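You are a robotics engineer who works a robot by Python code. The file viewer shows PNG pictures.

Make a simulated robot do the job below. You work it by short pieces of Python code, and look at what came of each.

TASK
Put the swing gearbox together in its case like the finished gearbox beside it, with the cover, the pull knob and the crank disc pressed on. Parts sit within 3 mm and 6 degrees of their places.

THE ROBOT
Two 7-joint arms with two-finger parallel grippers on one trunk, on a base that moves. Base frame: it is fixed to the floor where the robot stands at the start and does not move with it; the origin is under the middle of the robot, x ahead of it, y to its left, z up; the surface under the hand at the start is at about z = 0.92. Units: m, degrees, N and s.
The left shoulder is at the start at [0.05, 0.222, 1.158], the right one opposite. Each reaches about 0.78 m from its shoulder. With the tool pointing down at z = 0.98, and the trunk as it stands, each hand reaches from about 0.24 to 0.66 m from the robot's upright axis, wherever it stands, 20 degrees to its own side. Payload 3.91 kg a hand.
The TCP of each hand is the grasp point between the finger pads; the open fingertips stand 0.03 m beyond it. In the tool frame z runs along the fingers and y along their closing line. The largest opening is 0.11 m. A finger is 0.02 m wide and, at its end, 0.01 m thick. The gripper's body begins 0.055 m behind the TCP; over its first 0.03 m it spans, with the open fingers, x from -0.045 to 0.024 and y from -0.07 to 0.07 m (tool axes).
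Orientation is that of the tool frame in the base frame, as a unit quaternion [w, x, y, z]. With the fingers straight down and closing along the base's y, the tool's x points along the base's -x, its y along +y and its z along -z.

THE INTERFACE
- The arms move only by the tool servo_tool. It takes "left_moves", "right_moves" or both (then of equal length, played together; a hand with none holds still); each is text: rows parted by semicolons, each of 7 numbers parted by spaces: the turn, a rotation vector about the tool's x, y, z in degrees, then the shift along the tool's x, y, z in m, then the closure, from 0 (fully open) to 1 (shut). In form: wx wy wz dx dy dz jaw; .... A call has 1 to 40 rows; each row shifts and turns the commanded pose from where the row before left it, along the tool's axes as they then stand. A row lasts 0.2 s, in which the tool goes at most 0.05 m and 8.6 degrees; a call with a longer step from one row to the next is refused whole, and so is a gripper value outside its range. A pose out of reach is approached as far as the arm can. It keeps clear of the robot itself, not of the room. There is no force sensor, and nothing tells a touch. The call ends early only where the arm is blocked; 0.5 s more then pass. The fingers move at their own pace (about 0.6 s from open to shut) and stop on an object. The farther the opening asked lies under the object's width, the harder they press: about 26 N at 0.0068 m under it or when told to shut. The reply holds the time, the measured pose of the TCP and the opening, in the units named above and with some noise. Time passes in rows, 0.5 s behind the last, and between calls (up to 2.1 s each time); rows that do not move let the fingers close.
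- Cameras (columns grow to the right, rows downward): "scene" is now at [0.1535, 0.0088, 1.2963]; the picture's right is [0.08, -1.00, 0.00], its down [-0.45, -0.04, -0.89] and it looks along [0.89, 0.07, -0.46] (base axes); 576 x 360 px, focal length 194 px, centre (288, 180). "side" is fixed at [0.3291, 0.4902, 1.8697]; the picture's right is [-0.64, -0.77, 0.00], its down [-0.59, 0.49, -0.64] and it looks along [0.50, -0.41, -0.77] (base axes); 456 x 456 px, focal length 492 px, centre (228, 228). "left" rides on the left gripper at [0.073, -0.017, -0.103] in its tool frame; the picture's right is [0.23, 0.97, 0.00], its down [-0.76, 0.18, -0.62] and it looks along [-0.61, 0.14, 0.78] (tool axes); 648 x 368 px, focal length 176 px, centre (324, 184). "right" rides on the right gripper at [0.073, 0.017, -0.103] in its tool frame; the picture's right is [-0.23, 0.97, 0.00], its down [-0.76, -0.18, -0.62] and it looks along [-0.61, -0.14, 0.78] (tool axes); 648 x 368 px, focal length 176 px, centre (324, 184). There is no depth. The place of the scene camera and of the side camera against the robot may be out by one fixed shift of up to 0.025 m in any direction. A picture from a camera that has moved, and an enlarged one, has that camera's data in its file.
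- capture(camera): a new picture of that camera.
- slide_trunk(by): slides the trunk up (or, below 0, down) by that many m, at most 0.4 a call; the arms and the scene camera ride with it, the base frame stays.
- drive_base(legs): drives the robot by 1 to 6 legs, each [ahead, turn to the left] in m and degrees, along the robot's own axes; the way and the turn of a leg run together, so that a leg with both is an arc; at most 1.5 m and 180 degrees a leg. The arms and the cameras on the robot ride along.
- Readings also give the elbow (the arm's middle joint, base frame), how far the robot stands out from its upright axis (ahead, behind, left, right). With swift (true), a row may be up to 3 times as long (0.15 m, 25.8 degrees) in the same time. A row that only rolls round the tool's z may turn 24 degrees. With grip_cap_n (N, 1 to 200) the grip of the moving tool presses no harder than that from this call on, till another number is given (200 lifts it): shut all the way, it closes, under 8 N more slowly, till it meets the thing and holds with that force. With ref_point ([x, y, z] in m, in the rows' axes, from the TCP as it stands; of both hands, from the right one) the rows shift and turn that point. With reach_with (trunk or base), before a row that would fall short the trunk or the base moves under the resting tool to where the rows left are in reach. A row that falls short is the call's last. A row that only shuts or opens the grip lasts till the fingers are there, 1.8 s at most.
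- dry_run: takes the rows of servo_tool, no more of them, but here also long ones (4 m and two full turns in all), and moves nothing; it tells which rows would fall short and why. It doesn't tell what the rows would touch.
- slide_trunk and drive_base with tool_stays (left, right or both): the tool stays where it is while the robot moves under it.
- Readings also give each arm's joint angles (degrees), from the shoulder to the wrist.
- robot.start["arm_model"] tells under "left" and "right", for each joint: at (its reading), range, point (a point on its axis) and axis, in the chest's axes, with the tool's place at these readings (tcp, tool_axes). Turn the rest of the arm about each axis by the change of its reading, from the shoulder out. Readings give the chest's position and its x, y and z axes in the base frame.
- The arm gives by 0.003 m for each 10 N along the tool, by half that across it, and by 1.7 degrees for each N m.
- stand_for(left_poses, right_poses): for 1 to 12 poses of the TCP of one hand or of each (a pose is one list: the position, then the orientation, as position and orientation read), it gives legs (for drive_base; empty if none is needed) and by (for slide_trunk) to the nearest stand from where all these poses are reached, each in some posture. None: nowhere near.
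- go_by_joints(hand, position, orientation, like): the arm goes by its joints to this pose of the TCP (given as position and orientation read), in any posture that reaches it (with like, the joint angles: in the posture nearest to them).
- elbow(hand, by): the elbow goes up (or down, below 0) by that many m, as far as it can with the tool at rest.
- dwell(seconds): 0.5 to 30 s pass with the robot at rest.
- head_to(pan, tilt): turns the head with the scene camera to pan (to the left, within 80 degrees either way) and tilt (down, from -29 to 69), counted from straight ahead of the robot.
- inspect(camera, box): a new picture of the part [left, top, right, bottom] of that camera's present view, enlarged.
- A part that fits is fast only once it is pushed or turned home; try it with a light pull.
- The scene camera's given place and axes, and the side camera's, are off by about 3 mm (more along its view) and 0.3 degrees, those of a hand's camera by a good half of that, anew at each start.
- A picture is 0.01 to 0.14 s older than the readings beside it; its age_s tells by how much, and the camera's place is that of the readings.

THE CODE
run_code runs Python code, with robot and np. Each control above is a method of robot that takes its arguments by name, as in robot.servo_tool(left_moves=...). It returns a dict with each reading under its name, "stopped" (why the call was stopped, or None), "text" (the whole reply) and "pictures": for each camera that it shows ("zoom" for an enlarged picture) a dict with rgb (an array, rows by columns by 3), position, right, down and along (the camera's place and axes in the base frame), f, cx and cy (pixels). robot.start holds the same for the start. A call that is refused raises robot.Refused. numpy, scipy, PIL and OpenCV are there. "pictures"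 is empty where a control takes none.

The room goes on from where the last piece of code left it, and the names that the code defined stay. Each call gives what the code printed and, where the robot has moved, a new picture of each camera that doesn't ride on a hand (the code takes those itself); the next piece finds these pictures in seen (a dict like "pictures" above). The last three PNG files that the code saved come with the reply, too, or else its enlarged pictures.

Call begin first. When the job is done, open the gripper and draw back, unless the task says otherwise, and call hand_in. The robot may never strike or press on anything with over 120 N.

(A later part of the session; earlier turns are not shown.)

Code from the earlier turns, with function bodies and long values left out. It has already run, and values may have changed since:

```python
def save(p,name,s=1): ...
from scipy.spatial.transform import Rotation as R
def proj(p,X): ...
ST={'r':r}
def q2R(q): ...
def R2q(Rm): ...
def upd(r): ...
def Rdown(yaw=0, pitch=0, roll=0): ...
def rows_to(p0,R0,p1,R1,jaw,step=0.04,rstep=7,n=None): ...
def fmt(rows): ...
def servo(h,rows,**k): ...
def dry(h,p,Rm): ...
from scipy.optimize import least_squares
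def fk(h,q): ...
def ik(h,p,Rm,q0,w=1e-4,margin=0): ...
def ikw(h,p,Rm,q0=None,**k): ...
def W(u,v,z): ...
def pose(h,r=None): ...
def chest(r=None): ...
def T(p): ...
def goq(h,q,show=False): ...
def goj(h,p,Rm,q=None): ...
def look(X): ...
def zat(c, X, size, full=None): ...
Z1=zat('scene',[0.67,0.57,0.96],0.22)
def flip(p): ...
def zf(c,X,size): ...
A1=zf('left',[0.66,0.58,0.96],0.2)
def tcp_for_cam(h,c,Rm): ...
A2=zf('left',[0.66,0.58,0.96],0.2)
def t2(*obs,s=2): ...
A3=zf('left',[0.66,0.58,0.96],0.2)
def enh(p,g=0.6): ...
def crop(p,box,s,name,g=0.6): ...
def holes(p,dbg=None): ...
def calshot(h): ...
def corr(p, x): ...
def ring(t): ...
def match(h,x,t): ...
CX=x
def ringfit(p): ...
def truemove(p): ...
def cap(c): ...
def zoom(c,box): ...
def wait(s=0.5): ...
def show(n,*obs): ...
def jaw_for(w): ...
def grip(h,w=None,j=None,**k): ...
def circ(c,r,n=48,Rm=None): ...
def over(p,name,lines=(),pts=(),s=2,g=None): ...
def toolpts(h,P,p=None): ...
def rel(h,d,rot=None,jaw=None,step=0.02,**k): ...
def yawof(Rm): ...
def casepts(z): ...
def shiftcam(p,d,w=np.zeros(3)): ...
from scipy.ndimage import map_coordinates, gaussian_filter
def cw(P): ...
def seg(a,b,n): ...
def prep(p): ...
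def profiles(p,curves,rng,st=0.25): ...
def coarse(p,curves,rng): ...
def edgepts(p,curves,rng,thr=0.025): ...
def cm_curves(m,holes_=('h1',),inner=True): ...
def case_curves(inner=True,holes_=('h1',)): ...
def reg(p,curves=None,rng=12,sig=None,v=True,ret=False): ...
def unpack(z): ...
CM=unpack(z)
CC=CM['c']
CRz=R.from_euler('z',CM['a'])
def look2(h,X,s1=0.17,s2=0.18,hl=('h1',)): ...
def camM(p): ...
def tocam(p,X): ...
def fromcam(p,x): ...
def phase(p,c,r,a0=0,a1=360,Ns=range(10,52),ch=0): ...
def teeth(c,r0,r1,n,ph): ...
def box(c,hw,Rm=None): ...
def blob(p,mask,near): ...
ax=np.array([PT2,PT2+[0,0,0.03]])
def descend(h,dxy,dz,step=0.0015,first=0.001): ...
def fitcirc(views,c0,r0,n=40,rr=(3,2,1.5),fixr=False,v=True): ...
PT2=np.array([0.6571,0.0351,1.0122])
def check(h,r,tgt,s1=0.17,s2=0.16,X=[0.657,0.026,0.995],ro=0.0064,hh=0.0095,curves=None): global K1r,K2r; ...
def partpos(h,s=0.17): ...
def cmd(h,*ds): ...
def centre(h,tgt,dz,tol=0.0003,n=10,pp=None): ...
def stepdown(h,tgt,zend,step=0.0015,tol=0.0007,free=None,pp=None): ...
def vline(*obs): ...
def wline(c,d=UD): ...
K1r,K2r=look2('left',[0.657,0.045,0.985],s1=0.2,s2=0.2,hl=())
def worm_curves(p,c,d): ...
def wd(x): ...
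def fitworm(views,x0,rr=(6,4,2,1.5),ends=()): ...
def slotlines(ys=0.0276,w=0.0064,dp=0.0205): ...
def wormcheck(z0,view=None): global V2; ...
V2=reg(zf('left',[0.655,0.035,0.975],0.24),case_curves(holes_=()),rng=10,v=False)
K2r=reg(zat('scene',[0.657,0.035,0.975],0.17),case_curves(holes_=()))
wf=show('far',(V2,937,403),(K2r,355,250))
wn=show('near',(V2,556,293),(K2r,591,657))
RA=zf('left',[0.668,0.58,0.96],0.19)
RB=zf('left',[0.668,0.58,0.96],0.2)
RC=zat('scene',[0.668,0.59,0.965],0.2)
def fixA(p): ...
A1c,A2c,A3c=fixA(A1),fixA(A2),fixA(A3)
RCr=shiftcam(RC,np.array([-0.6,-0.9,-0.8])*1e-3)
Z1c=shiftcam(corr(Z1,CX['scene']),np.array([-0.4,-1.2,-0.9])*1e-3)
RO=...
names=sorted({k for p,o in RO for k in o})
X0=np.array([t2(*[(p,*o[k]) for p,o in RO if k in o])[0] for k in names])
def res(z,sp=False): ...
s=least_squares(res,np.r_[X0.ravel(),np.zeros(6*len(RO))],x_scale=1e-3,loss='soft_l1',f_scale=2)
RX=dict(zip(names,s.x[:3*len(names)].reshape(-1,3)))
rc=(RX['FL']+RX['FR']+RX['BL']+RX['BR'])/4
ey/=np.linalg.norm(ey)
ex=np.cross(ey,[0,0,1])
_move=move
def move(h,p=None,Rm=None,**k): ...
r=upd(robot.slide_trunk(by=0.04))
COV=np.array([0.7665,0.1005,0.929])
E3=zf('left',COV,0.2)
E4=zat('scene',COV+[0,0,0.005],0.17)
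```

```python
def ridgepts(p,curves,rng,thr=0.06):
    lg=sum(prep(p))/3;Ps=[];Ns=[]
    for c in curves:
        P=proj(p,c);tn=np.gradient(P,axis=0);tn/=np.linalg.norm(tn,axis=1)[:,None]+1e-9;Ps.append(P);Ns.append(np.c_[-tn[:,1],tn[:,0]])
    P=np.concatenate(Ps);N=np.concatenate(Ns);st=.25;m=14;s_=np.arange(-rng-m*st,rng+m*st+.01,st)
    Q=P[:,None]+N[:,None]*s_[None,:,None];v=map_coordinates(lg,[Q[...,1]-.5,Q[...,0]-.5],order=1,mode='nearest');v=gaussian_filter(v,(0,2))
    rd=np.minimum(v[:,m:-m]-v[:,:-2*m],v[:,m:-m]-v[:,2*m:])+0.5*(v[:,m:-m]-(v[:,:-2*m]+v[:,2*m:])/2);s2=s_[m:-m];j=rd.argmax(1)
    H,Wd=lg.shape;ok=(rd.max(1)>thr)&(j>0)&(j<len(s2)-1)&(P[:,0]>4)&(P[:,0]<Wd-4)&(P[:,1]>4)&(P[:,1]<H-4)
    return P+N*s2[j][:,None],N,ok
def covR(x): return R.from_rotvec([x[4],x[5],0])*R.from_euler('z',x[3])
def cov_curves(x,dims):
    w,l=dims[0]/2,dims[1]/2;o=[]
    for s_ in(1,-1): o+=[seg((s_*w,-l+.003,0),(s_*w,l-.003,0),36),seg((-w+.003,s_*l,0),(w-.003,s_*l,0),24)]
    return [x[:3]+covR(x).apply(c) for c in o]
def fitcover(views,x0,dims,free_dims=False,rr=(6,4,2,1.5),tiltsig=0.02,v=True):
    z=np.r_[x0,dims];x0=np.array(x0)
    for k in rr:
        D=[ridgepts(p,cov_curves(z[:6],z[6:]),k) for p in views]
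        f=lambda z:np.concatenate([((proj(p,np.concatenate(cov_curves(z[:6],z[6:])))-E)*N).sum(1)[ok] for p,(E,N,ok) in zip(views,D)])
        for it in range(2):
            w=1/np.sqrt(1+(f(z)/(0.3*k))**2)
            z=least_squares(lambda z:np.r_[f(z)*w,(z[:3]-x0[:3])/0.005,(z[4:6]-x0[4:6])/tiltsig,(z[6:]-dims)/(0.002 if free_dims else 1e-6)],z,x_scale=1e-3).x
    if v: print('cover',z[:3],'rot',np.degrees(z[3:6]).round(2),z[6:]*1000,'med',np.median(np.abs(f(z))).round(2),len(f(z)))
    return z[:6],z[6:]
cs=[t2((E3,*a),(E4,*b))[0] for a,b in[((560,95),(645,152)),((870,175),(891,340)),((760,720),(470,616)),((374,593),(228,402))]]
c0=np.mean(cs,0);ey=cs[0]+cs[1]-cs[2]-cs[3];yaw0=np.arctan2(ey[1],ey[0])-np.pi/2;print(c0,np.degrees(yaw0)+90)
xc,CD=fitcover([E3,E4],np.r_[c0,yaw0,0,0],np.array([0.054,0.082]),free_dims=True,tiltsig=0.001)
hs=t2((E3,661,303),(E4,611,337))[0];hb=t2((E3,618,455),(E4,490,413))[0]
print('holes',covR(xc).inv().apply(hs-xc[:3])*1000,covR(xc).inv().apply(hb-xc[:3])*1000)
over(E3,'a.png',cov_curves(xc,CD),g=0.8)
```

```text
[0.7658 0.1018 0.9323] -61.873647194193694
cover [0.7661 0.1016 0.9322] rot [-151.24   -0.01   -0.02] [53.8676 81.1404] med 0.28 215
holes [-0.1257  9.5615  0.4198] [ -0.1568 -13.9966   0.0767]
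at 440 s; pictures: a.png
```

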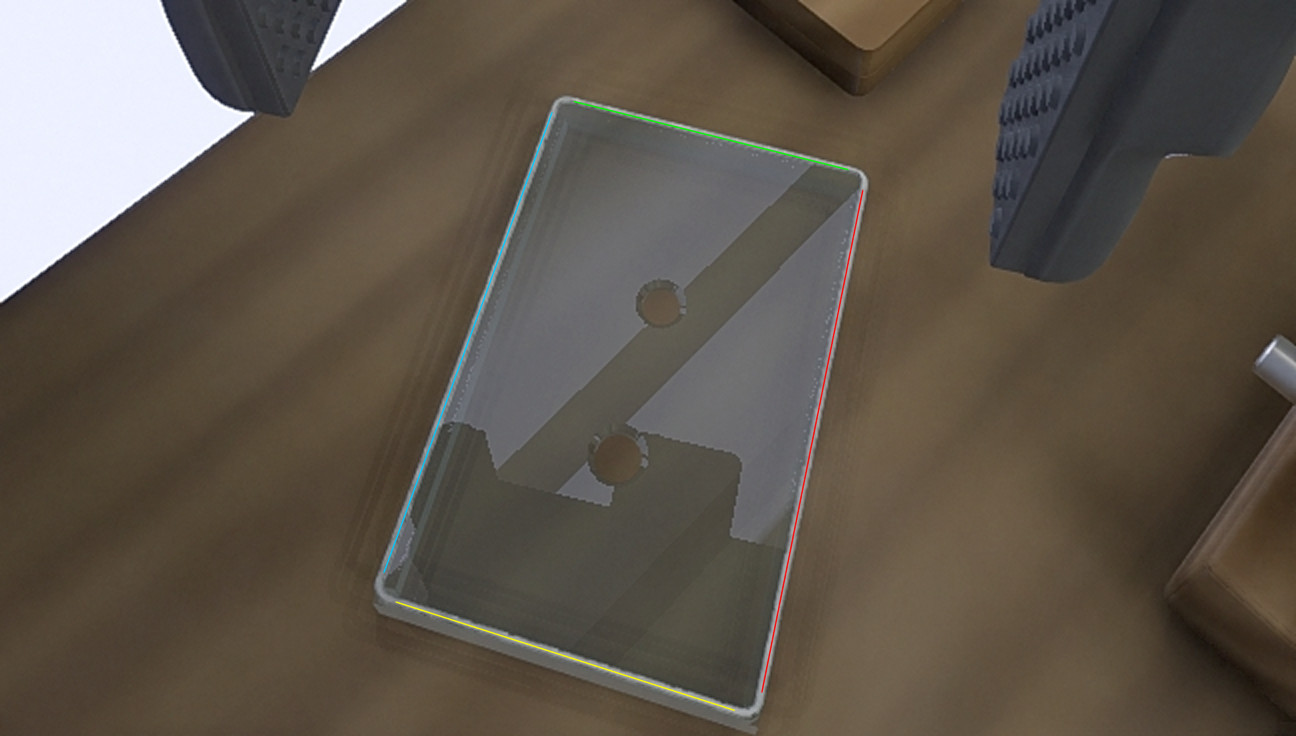

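```python
dry('left',[0.766,0.1016,0.951],Rdown(-61.2))
move('left',[0.766,0.1016,0.985],Rdown(-61.2),step=0.015)
move('left',[0.766,0.1016,0.9535],Rdown(-61.2),step=0.008);wait()
print(ST['r']['left_joint angles'])
E3=zf('left',COV,0.2);E4=zat('scene',COV+[0,0,0.005],0.17)
x1,_=fitcover([E3,E4],xc,CD,tiltsig=0.001)
a,b=E3['r']['left'];print('cover in tool',b.inv().apply(x1[:3]-a)*1000)
over(E3,'a.png',cov_curves(x1,CD),g=0.8);save(enh(E4,.7),'b.png',2)
```

```text
every row is in reach
left at [0.7651 0.1025 0.9863] err mm [-0.9  0.9  1.3] rot err [ 0.    0.   -0.07] open 0.0724
left at [0.7641 0.1005 0.9516] err mm [-1.9 -1.1 -1.9] rot err [-0.21  0.08 -0.07] open 0.0724
[98.0, 6.2, -113.8, 72.7, -74.8, 70.8, -167.1]
cover [0.7671 0.1009 0.9313] rot [-151.22   -0.03   -0.04] [53.8676 81.1404] med 0.25 172
cover in tool [-1.0618  2.9359 20.4591]
at 443 s; pictures: scene, side, a.png, b.png
```

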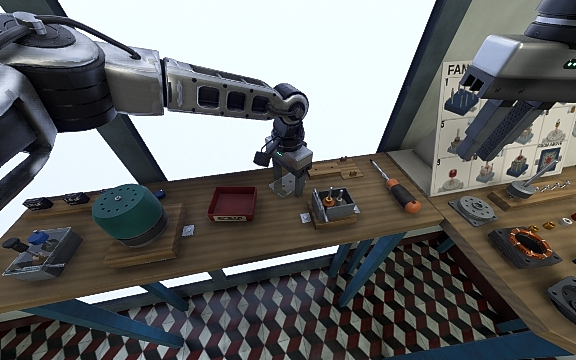

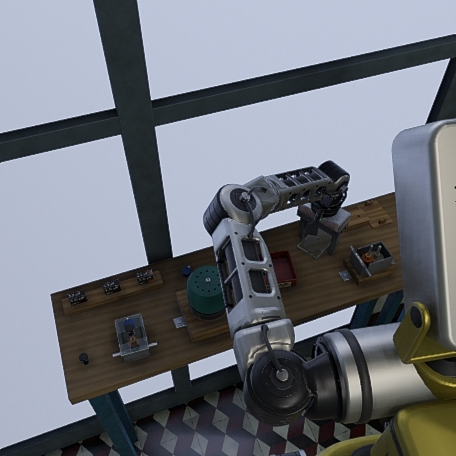

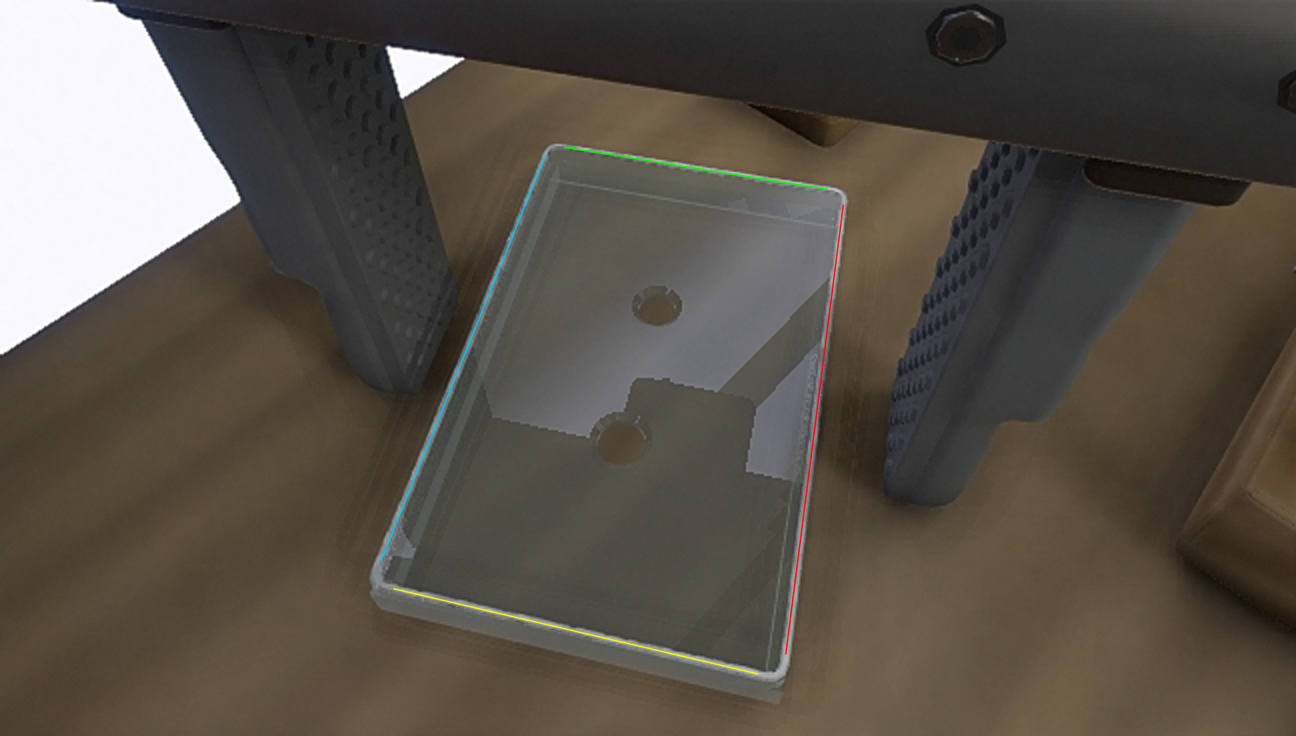

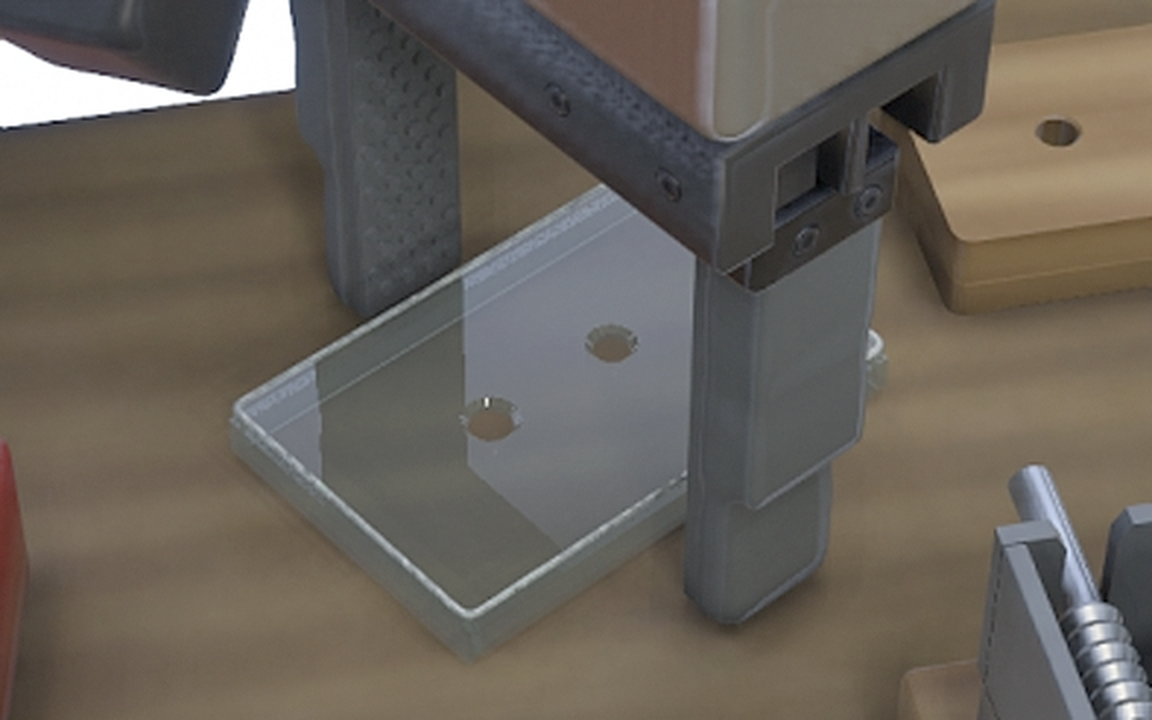

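```python
a,b=pose('left');cmd('left',b.apply([0,0.002,0]));wait()
grip('left',0.060);grip('left',j=1.0);wait()
rel('left',[0,0,0.03],step=0.008)
move('right',[0.53,-0.17,1.15],Rdown(-20))
move('left',[0.755,0.11,1.085],Rdown(-55),step=0.02)
move('left',[0.70,0.10,1.085],Rdown(89.5),rstep=6)
move('left',[0.657,0.0245,1.085],Rdown(89.5),step=0.02)
rel('left',[0,0,-0.03],step=0.01)
look([0.657,0.025,1.0]);wait()
def covercheck(zg,x0=None,g=0.8):
    global K1r,K2r
    K1r,K2r=look2('left',[0.657,0.022,min(zg,0.995)],s1=0.21,s2=0.19,hl=())
    if x0 is None:
        x0=np.r_[fromcam(K1r,CPART),CM['a'],0,0]
    x,_=fitcover([K1r,K2r],x0,CD,rr=(5,3,2,1.5))
    print('cover vs case mm',(CRz.inv().apply(x[:3]-CC)*1000).round(2),'yaw err %.2f'%np.degrees(x[3]-CM['a']))
    hl=[x[:3]+covR(x).apply(circ([0,y,0],r)) for y,r in[(0.0098,0.0035),(-0.014,0.004)]]
    for p,n in[(K1r,'a.png'),(K2r,'b.png')]: over(p,n,cov_curves(x,CD)+hl+[ax],[PT2],g=g)
    return x
CPART=tocam(E3,x1[:3]-pose('left',None)[1].apply([0,0,0])-E3['r']['left'][1].apply([0,0.0029,0]))
xcov=covercheck(1.03)
```

```text
left opening 0.0604
left opening 0.055
left at [0.7675 0.1019 0.9815] tilt [-0.08 -0.21] yaw -61.5 open 0.055
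right at [ 0.5285 -0.1703  1.1508] err mm [-1.5 -0.3  0.8] rot err [ 0.34 -0.   -0.14] open 0.0156
left at [0.7552 0.1093 1.0849] err mm [ 0.2 -0.7 -0.1] rot err [0.07 0.22 0.43] open 0.055
left at [0.7005 0.1019 1.0856] err mm [0.5 1.9 0.6] rot err [ 0.03 -0.16 -0.12] open 0.055
left at [0.6578 0.0229 1.0858] err mm [ 0.8 -1.6  0.8] rot err [ 0.    0.   -0.22] open 0.055
left at [0.6561 0.0222 1.0537] tilt [0. 0.] yaw 89.3 open 0.055
reg left [-1.7 -0.7 -2.  -1.4  1.1  0.9] inl 140 / 184
reg scene [-0.6 -0.9 -1.   0.1  0.3 -0.5] inl 147 / 184
cover [0.6574 0.0231 1.0336] rot [-0.6  -0.19  1.52] [53.8676 81.1404] med 0.29 120
cover vs case mm [ 0.61 -2.04 54.1 ] yaw err -0.07
at 459 s; pictures: scene, side, a.png, b.png
```

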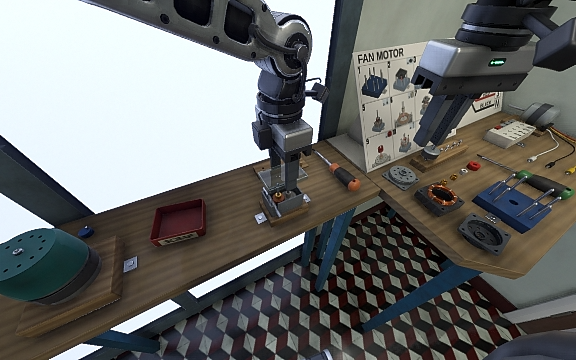

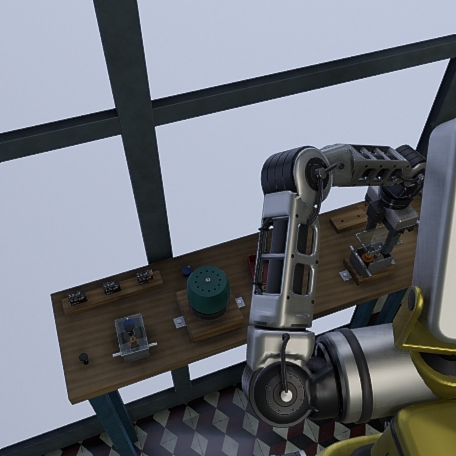

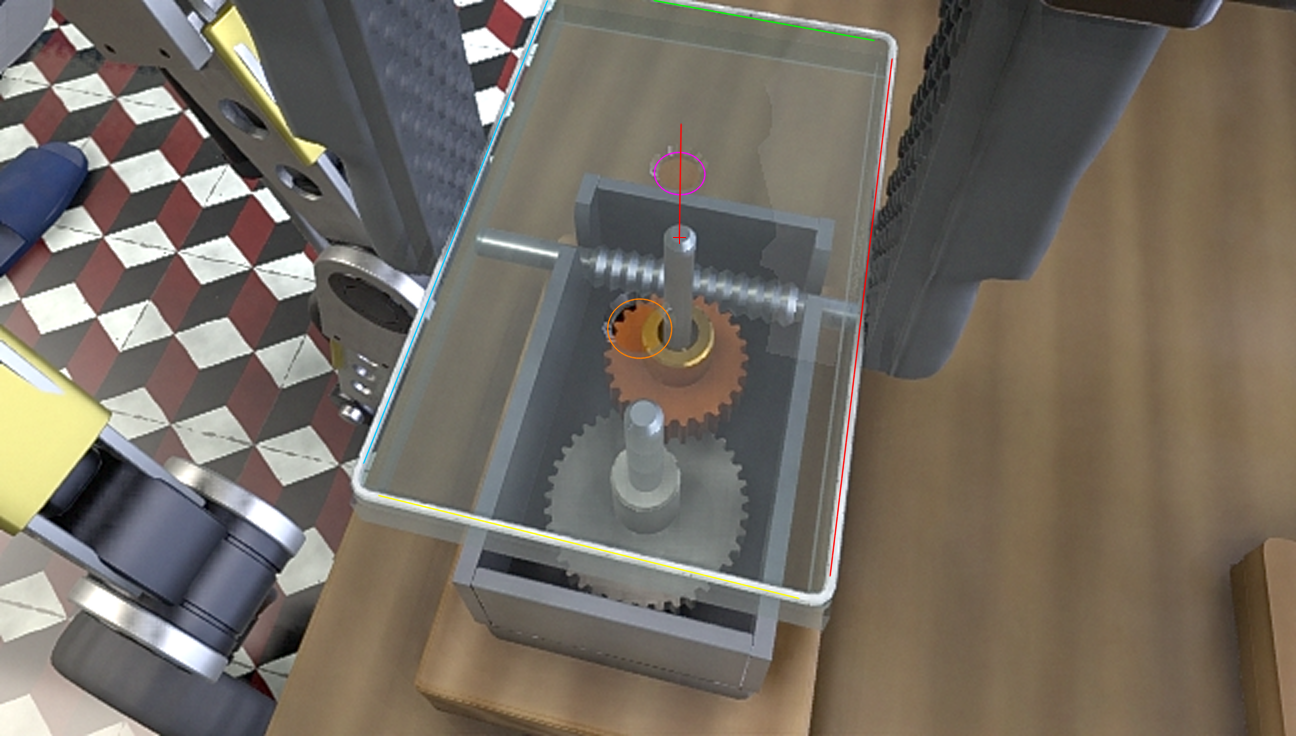

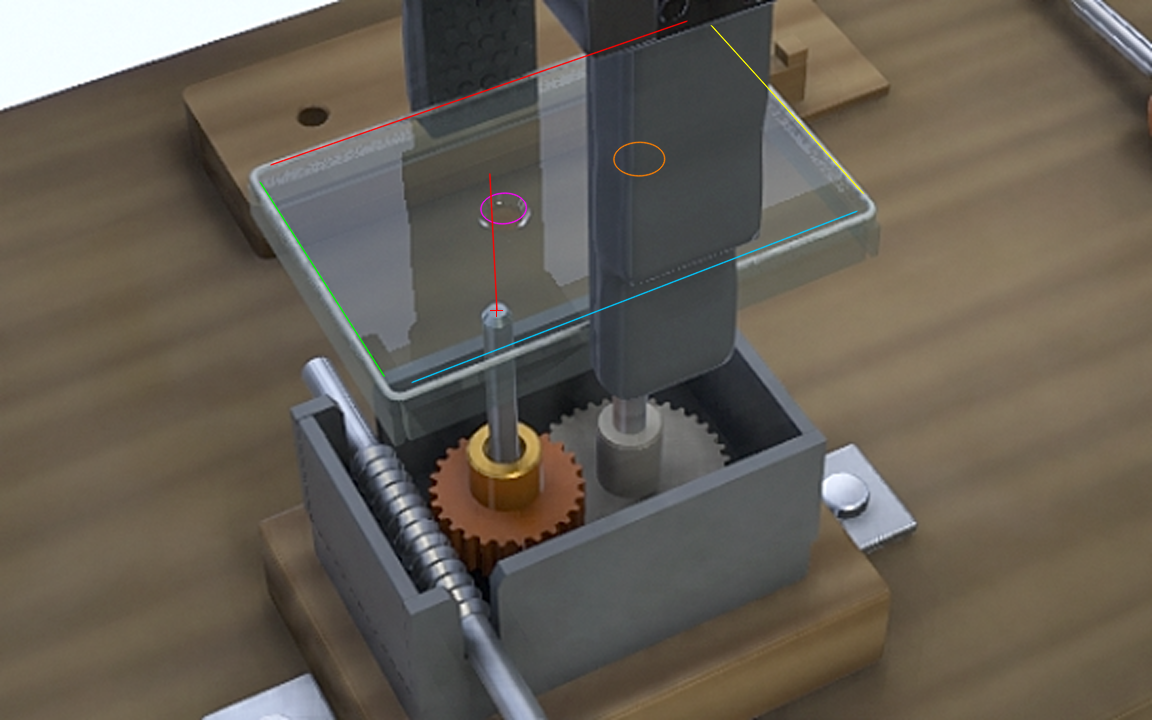

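```python
x0=xcov.copy();x0[2]-=0.0015;x0[4:]=0
for i in range(2): x0,CD2=fitcover([K1r,K2r],x0,np.array([0.0545,0.082]),free_dims=True,rr=(5,4,3,2,1.5),tiltsig=0.003)
xcov=x0;CD=CD2
print('cover vs case mm',(CRz.inv().apply(xcov[:3]-CC)*1000).round(2),'yaw err %.2f'%np.degrees(xcov[3]-CM['a']))
print('hole by hand',t2((K1r,678,169),(K2r,504,213))[0]-PT2)
hl=[xcov[:3]+covR(xcov).apply(circ([0,y,0],r)) for y,r in[(0.0098,0.0035),(-0.014,0.004)]]
for p,n in[(K1r,'a.png'),(K2r,'b.png')]: over(p,n,cov_curves(xcov,CD)+hl+[ax],[PT2],g=.8)
CPART=tocam(K1r,xcov[:3])
```

```text
cover [0.6571 0.0234 1.033 ] rot [-0.56 -0.23  0.11] [54.4572 81.5107] med 0.21 166
cover [0.6571 0.0233 1.033 ] rot [-0.57 -0.38  0.17] [54.4613 81.5099] med 0.2 171
cover vs case mm [ 0.34 -1.82 53.49] yaw err -0.05
hole by hand [-0.0002 -0.0017  0.0212]
at 459 s; pictures: a.png, b.png
```

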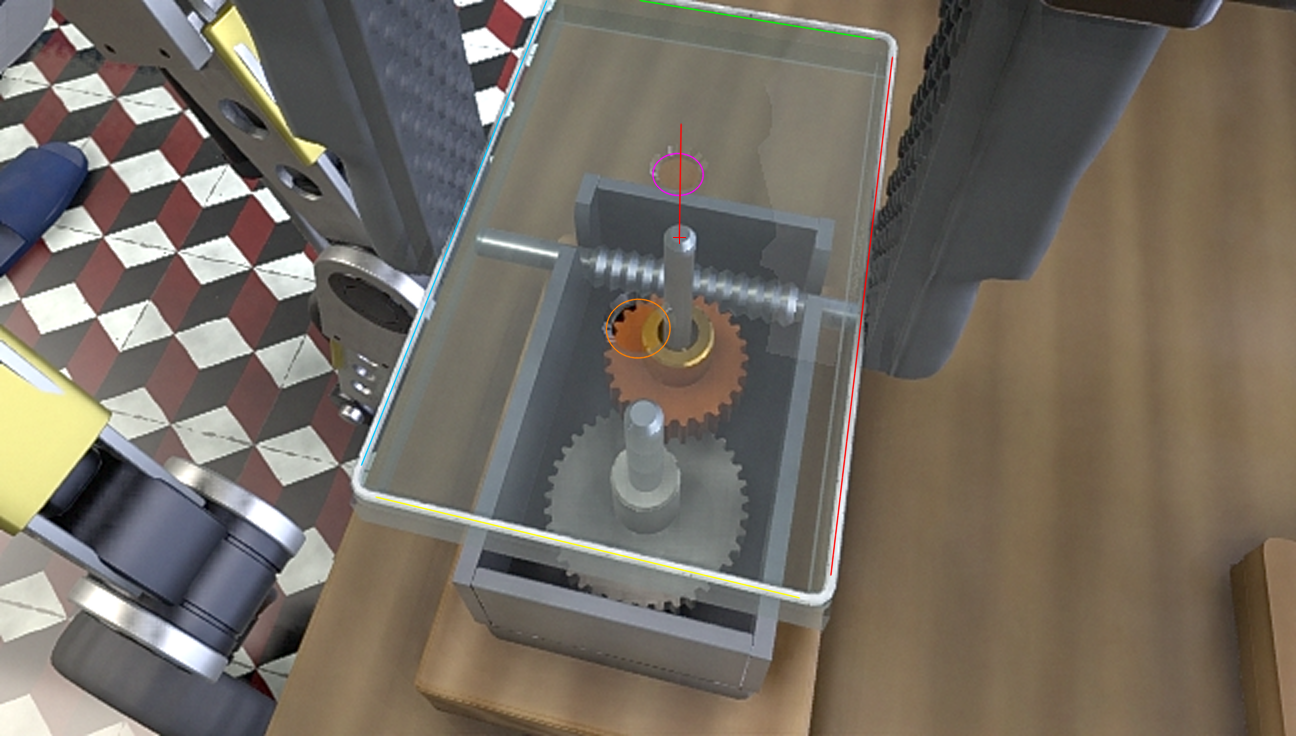

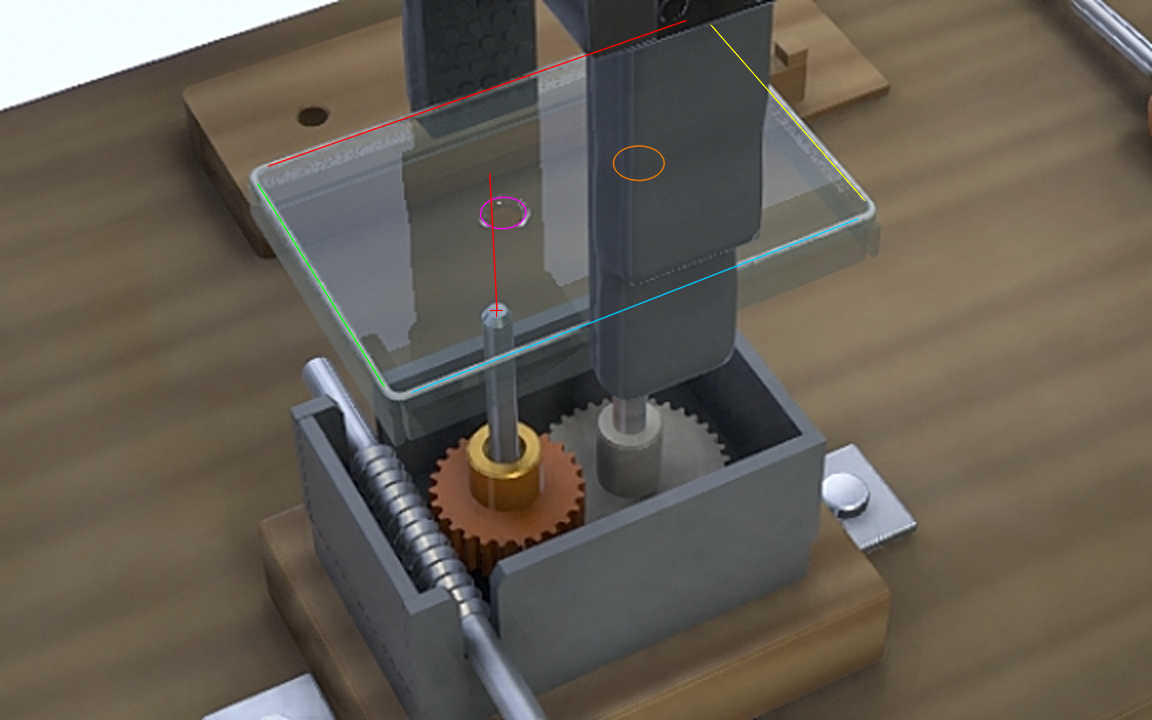

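```python
PART=CPART
def ppc(h):
    p=reg(zf(h,[0.657,0.022,0.99],0.21),case_curves(holes_=()),v=False,rng=8);return fromcam(p,PART),p
CT=CC+np.array([0.0001,0.0001,0])
descend('left',(CT-xcov[:3])[:2],1.018-xcov[2],step=0.005);wait()
def centre(h,tgt,dz,tol=0.0004,n=10,pp=None,gain=0.55):
    pp=pp or partpos
    for i in range(n):
        X,p=pp(h);e=X-tgt-[0,0,dz];print('  err',(e*1000).round(2))
        if np.hypot(*e[:2])<tol and abs(e[2])<0.001: return X,p
        cmd(h,-e*[gain,gain,0.8]);wait()
    return pp(h)
X,p=centre('left',CT,1.0175-CT[2],pp=ppc)
xcov=covercheck(1.02)
```

```text
left at [0.6574 0.0248 1.0402] moved [  1.2   2.5 -13.8] tilt [0. 0.] open 0.055
  err [ 0.01 -0.58  0.05]
  err [ 0.16 -0.6   0.22]
  err [-0.11  0.85  0.2 ]
  err [0.31 0.25 0.1 ]
reg left [-1.6 -1.3 -0.8 -0.9  1.   1.5] inl 147 / 184
reg scene [-0.7 -0.8 -0.9  0.1  0.3 -0.5] inl 145 / 184
cover [0.6572 0.0254 1.018 ] rot [-0.75 -0.64  0.23] [54.4613 81.5099] med 0.25 166
cover vs case mm [ 0.44  0.21 38.52] yaw err -0.22
at 464 s; pictures: scene, side, a.png, b.png
```

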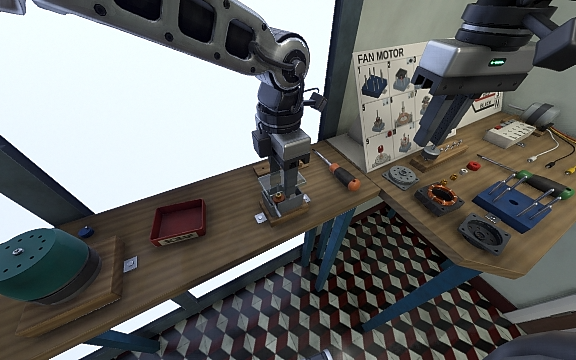

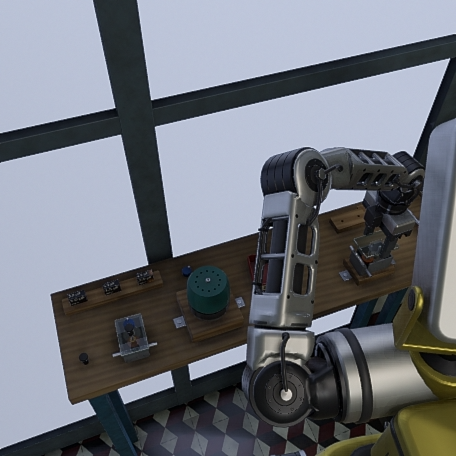

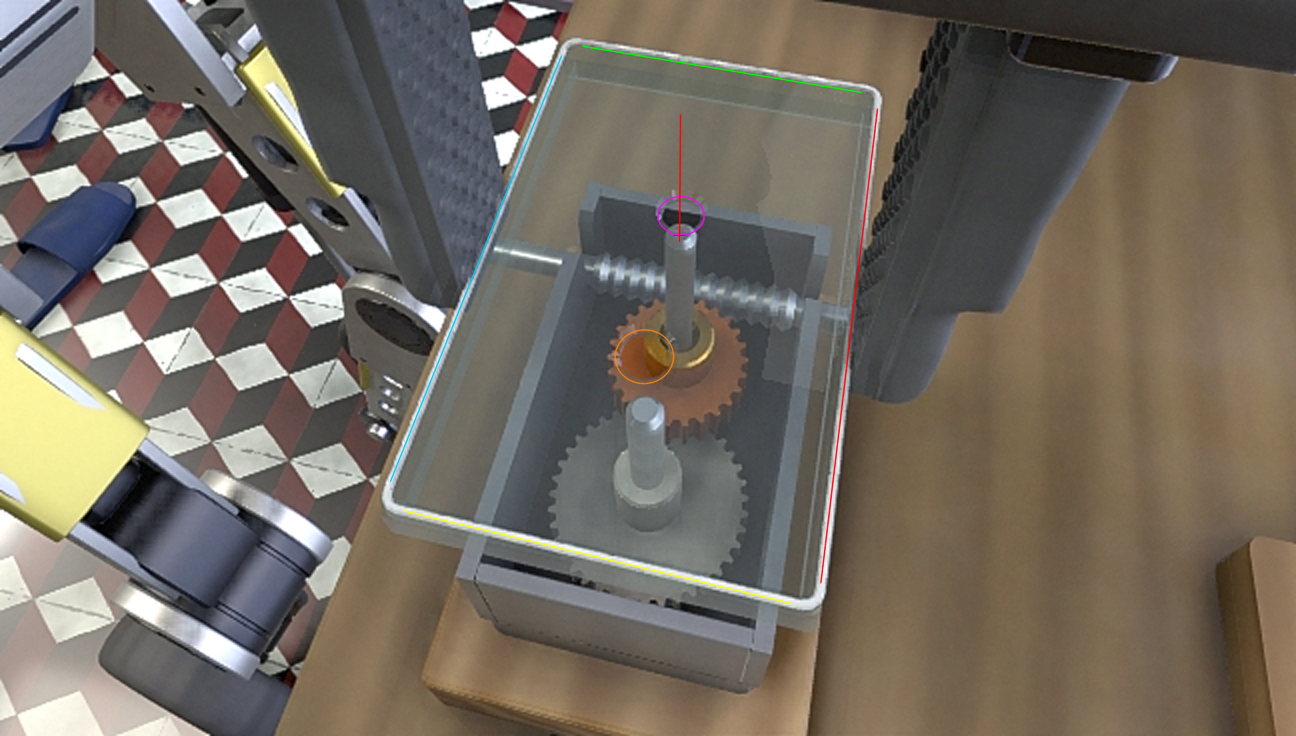

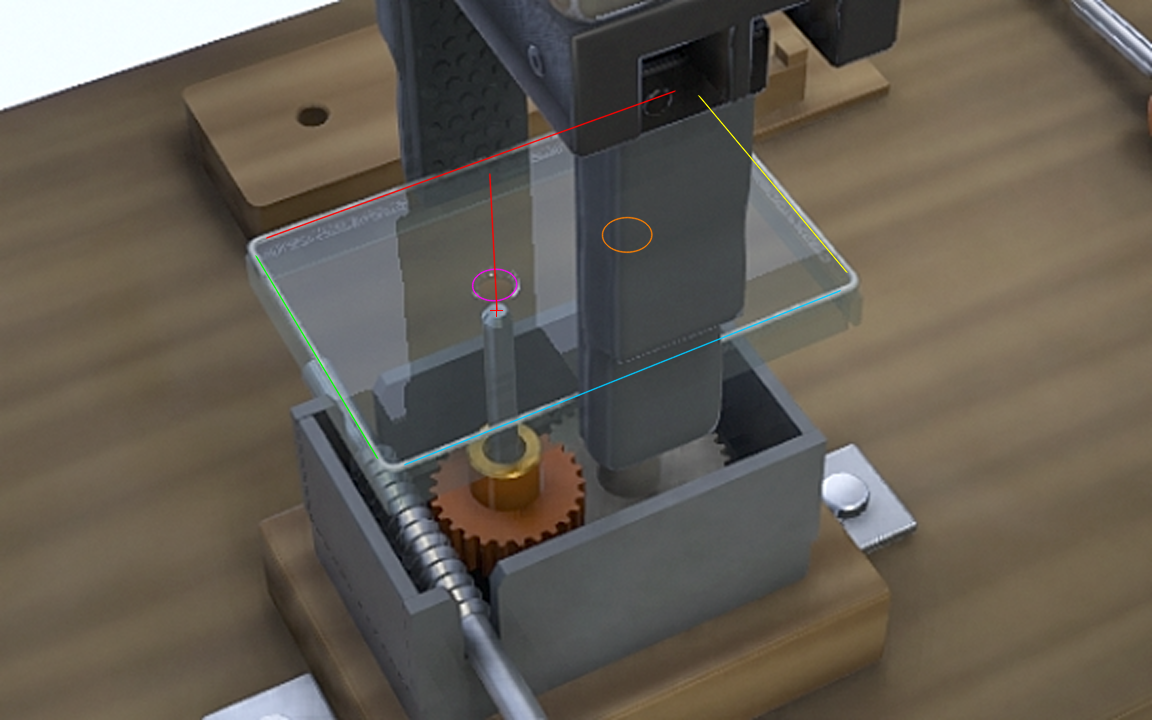

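```python
X,p=stepdown('left',CT,1.004-CT[2],step=0.002,tol=0.0012,pp=ppc)
xcov=covercheck(1.005)
```

```text
at [ 0.35  0.08 35.97] lag 0.0
  at [-0.19  0.39 34.44] lag 0.5
  at [-0.27  0.24 32.06] lag 0.1
  at [-0.18  0.12 29.8 ] lag 0.0
  at [-0.15 -0.05 28.35] lag 0.5
  at [ 0.83 -0.84 26.42] lag 0.6
  at [-0.11 -0.48 24.31] lag 0.4
reg left [-1.4 -0.9 -1.1 -0.5  0.7  0.9] inl 149 / 184
reg scene [-1.  -0.6 -0.7  0.   0.4 -0.3] inl 106 / 184
cover [0.6568 0.0248 1.0038] rot [-0.52 -0.42  0.31] [54.4613 81.5099] med 0.25 172
cover vs case mm [ 0.09 -0.37 24.37] yaw err 0.00
at 472 s; pictures: scene, side, a.png, b.png
```

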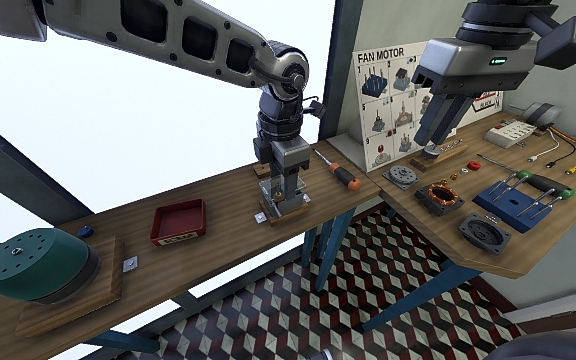

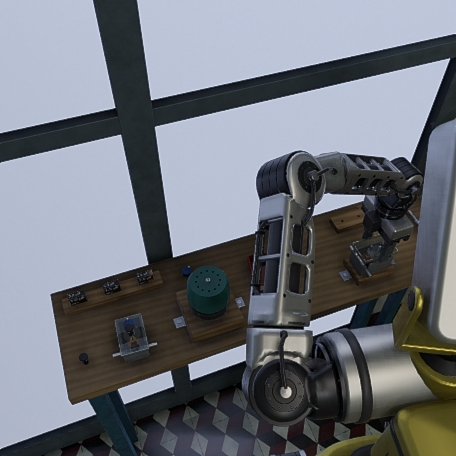

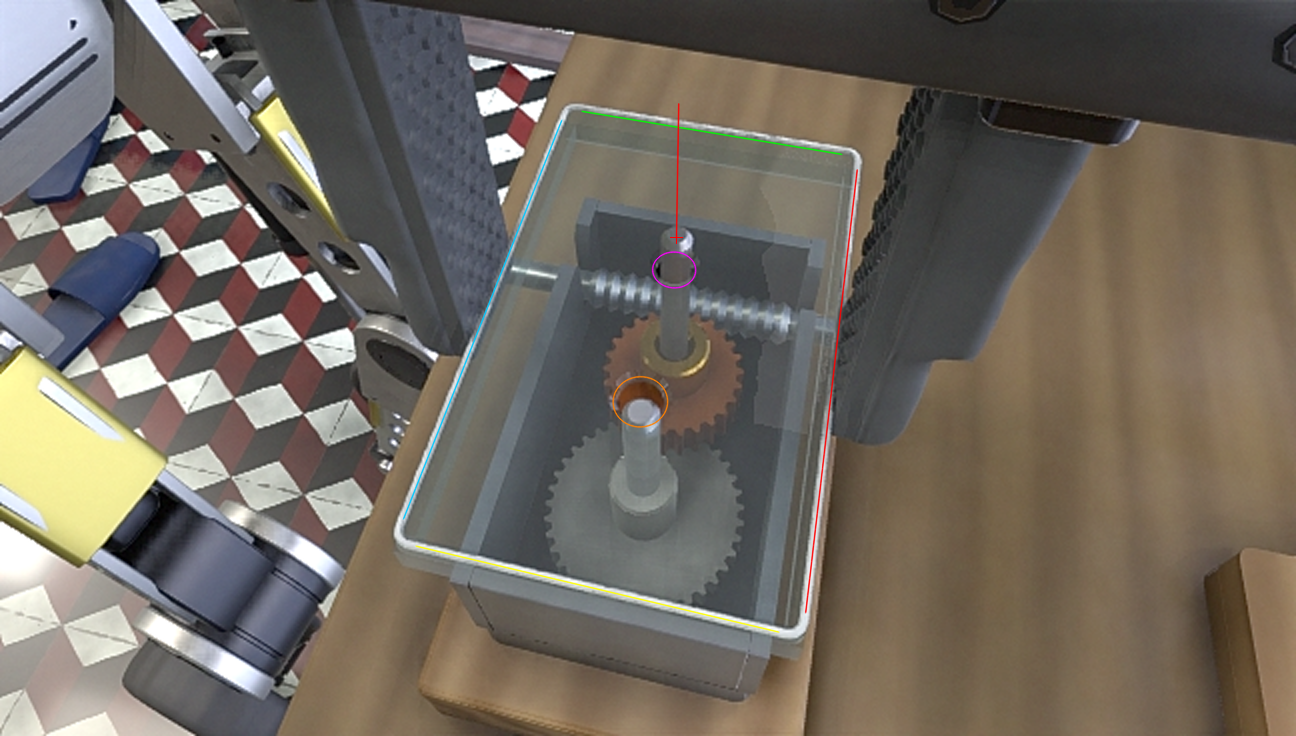

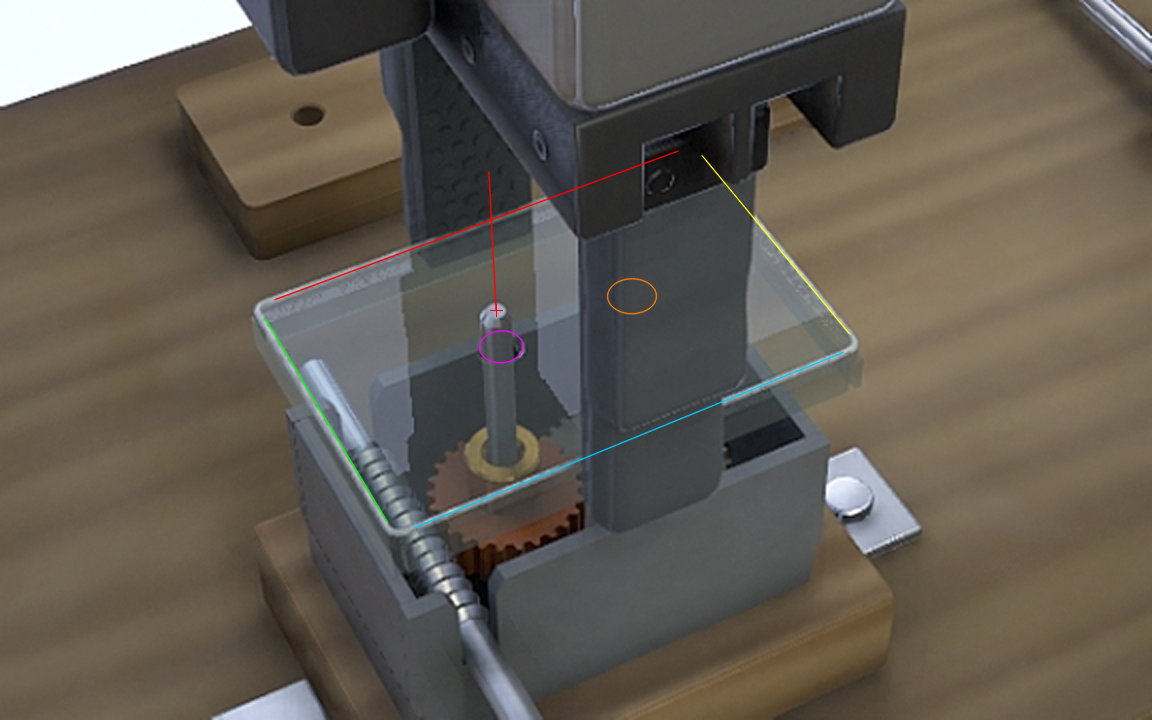

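```python
import inspect as _i
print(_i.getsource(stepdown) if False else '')
print(pose('left'))
print(CT, CC, CPART)
try:
    print(ppc('left'))
except Exception as e:
    print('ppc',e)
p=zat('scene',CC+[0,0,0.02],0.14) if False else None
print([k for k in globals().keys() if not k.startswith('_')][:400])
```

```text
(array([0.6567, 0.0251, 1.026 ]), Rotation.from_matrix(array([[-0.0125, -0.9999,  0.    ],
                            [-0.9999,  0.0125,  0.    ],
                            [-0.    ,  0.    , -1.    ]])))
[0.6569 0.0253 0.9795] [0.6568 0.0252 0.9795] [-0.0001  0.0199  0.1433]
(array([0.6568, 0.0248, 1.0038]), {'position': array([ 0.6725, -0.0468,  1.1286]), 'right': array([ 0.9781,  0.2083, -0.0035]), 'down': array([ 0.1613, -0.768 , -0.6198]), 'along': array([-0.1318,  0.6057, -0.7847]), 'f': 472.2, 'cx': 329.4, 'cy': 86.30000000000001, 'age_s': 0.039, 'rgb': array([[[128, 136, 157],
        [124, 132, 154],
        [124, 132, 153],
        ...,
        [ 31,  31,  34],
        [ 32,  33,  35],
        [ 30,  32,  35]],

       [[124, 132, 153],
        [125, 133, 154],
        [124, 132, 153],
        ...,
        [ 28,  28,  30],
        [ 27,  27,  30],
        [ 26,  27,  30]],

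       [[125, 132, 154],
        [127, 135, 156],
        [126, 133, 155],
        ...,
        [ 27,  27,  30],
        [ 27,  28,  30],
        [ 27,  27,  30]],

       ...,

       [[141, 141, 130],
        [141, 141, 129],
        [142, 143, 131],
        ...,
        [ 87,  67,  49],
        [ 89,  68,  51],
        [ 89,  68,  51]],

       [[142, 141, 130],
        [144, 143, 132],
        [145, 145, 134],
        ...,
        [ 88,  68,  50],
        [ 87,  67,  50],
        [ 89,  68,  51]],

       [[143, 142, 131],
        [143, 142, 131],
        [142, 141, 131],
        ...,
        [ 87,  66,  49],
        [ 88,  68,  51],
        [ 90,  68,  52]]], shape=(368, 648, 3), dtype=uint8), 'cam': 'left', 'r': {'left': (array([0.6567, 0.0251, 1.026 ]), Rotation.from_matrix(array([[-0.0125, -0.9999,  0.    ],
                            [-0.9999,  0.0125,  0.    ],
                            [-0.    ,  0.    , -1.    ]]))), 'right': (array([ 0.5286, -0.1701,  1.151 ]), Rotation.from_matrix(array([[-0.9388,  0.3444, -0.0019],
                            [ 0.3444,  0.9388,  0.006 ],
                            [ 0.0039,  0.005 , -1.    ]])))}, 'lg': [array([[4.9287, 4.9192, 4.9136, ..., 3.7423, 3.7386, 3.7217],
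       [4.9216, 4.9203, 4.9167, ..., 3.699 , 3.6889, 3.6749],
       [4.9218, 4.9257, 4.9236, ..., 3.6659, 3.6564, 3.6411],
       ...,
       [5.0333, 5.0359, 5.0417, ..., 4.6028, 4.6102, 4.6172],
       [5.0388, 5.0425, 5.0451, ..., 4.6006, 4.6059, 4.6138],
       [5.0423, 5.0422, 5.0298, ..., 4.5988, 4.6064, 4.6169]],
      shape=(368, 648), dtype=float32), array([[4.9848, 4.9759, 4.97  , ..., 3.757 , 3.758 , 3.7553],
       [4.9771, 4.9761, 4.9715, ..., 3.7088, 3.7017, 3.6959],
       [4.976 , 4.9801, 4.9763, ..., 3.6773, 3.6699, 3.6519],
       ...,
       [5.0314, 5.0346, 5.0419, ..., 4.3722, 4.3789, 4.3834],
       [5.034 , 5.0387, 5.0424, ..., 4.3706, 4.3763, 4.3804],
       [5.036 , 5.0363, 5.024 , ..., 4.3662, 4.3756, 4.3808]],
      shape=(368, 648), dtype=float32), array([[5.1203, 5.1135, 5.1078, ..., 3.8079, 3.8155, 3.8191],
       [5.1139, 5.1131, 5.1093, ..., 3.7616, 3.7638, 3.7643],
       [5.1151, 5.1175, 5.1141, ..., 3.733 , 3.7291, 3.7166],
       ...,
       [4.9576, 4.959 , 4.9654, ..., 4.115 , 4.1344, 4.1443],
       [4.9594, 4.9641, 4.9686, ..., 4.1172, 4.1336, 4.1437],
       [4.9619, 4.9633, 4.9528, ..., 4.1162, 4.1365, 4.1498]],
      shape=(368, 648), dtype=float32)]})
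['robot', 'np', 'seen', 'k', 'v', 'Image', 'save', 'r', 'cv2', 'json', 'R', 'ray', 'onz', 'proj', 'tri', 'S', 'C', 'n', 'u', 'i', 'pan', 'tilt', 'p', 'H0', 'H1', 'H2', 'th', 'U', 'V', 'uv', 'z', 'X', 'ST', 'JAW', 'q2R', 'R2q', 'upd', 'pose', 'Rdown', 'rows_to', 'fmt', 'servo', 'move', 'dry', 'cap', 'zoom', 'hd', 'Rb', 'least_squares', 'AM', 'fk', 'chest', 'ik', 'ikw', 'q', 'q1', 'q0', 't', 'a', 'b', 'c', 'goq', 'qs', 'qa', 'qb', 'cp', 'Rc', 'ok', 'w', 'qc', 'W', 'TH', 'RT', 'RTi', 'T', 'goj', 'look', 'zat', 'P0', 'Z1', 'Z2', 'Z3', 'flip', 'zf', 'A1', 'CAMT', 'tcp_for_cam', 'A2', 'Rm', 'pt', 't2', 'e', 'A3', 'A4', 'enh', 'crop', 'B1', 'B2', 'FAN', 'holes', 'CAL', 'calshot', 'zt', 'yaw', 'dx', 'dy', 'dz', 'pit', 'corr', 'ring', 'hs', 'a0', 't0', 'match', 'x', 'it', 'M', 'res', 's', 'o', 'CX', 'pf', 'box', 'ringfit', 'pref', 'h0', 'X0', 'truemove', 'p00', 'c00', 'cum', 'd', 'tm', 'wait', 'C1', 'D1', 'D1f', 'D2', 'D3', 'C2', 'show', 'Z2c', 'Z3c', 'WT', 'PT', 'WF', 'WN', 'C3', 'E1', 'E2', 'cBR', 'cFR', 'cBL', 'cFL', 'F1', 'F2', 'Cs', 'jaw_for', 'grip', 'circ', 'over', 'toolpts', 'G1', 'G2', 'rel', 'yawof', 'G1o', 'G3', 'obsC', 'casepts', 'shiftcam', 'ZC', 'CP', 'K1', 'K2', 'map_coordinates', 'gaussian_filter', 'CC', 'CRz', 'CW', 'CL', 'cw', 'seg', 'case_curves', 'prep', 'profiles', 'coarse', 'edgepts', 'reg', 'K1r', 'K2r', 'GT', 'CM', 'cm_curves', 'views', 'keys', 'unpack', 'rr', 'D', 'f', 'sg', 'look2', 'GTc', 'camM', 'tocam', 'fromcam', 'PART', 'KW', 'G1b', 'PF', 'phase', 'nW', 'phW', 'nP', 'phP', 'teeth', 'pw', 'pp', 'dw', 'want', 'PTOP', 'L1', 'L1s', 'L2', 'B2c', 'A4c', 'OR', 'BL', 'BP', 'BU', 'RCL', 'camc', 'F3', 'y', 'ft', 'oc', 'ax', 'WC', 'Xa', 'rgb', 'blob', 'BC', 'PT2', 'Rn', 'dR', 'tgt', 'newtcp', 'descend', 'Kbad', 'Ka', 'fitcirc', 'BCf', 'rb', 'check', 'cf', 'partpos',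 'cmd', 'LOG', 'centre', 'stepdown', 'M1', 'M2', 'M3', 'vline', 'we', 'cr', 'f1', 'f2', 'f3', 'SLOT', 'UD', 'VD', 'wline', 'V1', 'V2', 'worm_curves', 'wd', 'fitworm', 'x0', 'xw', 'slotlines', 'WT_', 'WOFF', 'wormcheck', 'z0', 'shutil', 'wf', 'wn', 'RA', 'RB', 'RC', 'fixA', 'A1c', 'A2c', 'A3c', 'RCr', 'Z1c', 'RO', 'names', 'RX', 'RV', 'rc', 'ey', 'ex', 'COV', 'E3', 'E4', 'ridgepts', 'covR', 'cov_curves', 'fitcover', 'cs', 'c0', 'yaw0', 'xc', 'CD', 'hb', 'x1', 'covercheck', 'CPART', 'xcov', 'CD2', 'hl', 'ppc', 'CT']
at 472 s; pictures: 1023_zoom.png
```

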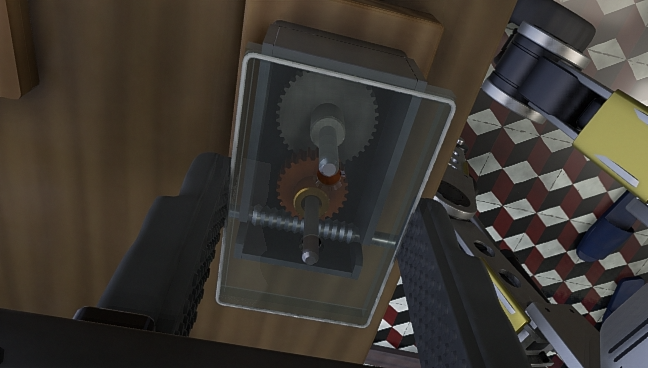

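```python
r=stepdown('left',CT,0.0125,step=0.002,tol=0.0012,pp=ppc)
print(r if not isinstance(r,(tuple,dict)) else type(r))
print(pose('left')[0])
out=covercheck(0.992)
```

```text
at [-0.08 -0.11 21.43] lag 0.0
  at [ 0.07 -0.07 20.15] lag 0.7
  at [ 0.05 -0.22 17.64] lag 0.2
  at [ 0.08  0.41 15.04] lag 0.0
  at [ 0.42  0.58 14.44] lag 1.4
  at [-0.07 -0.64 12.45] lag 1.3
<class 'tuple'>
[0.6562 0.0246 1.0142]
reg left [-2.  -1.1 -0.7 -0.7  1.1  1.2] inl 138 / 184
reg scene [-0.1 -1.6 -2.   0.2 -0.  -0.5] inl 80 / 184
cover [0.6569 0.0245 0.9923] rot [-0.55 -0.31  0.41] [54.4613 81.5099] med 0.25 171
cover vs case mm [ 0.1  -0.67 12.81] yaw err -0.02
at 479 s; pictures: scene, side, a.png, b.png
```

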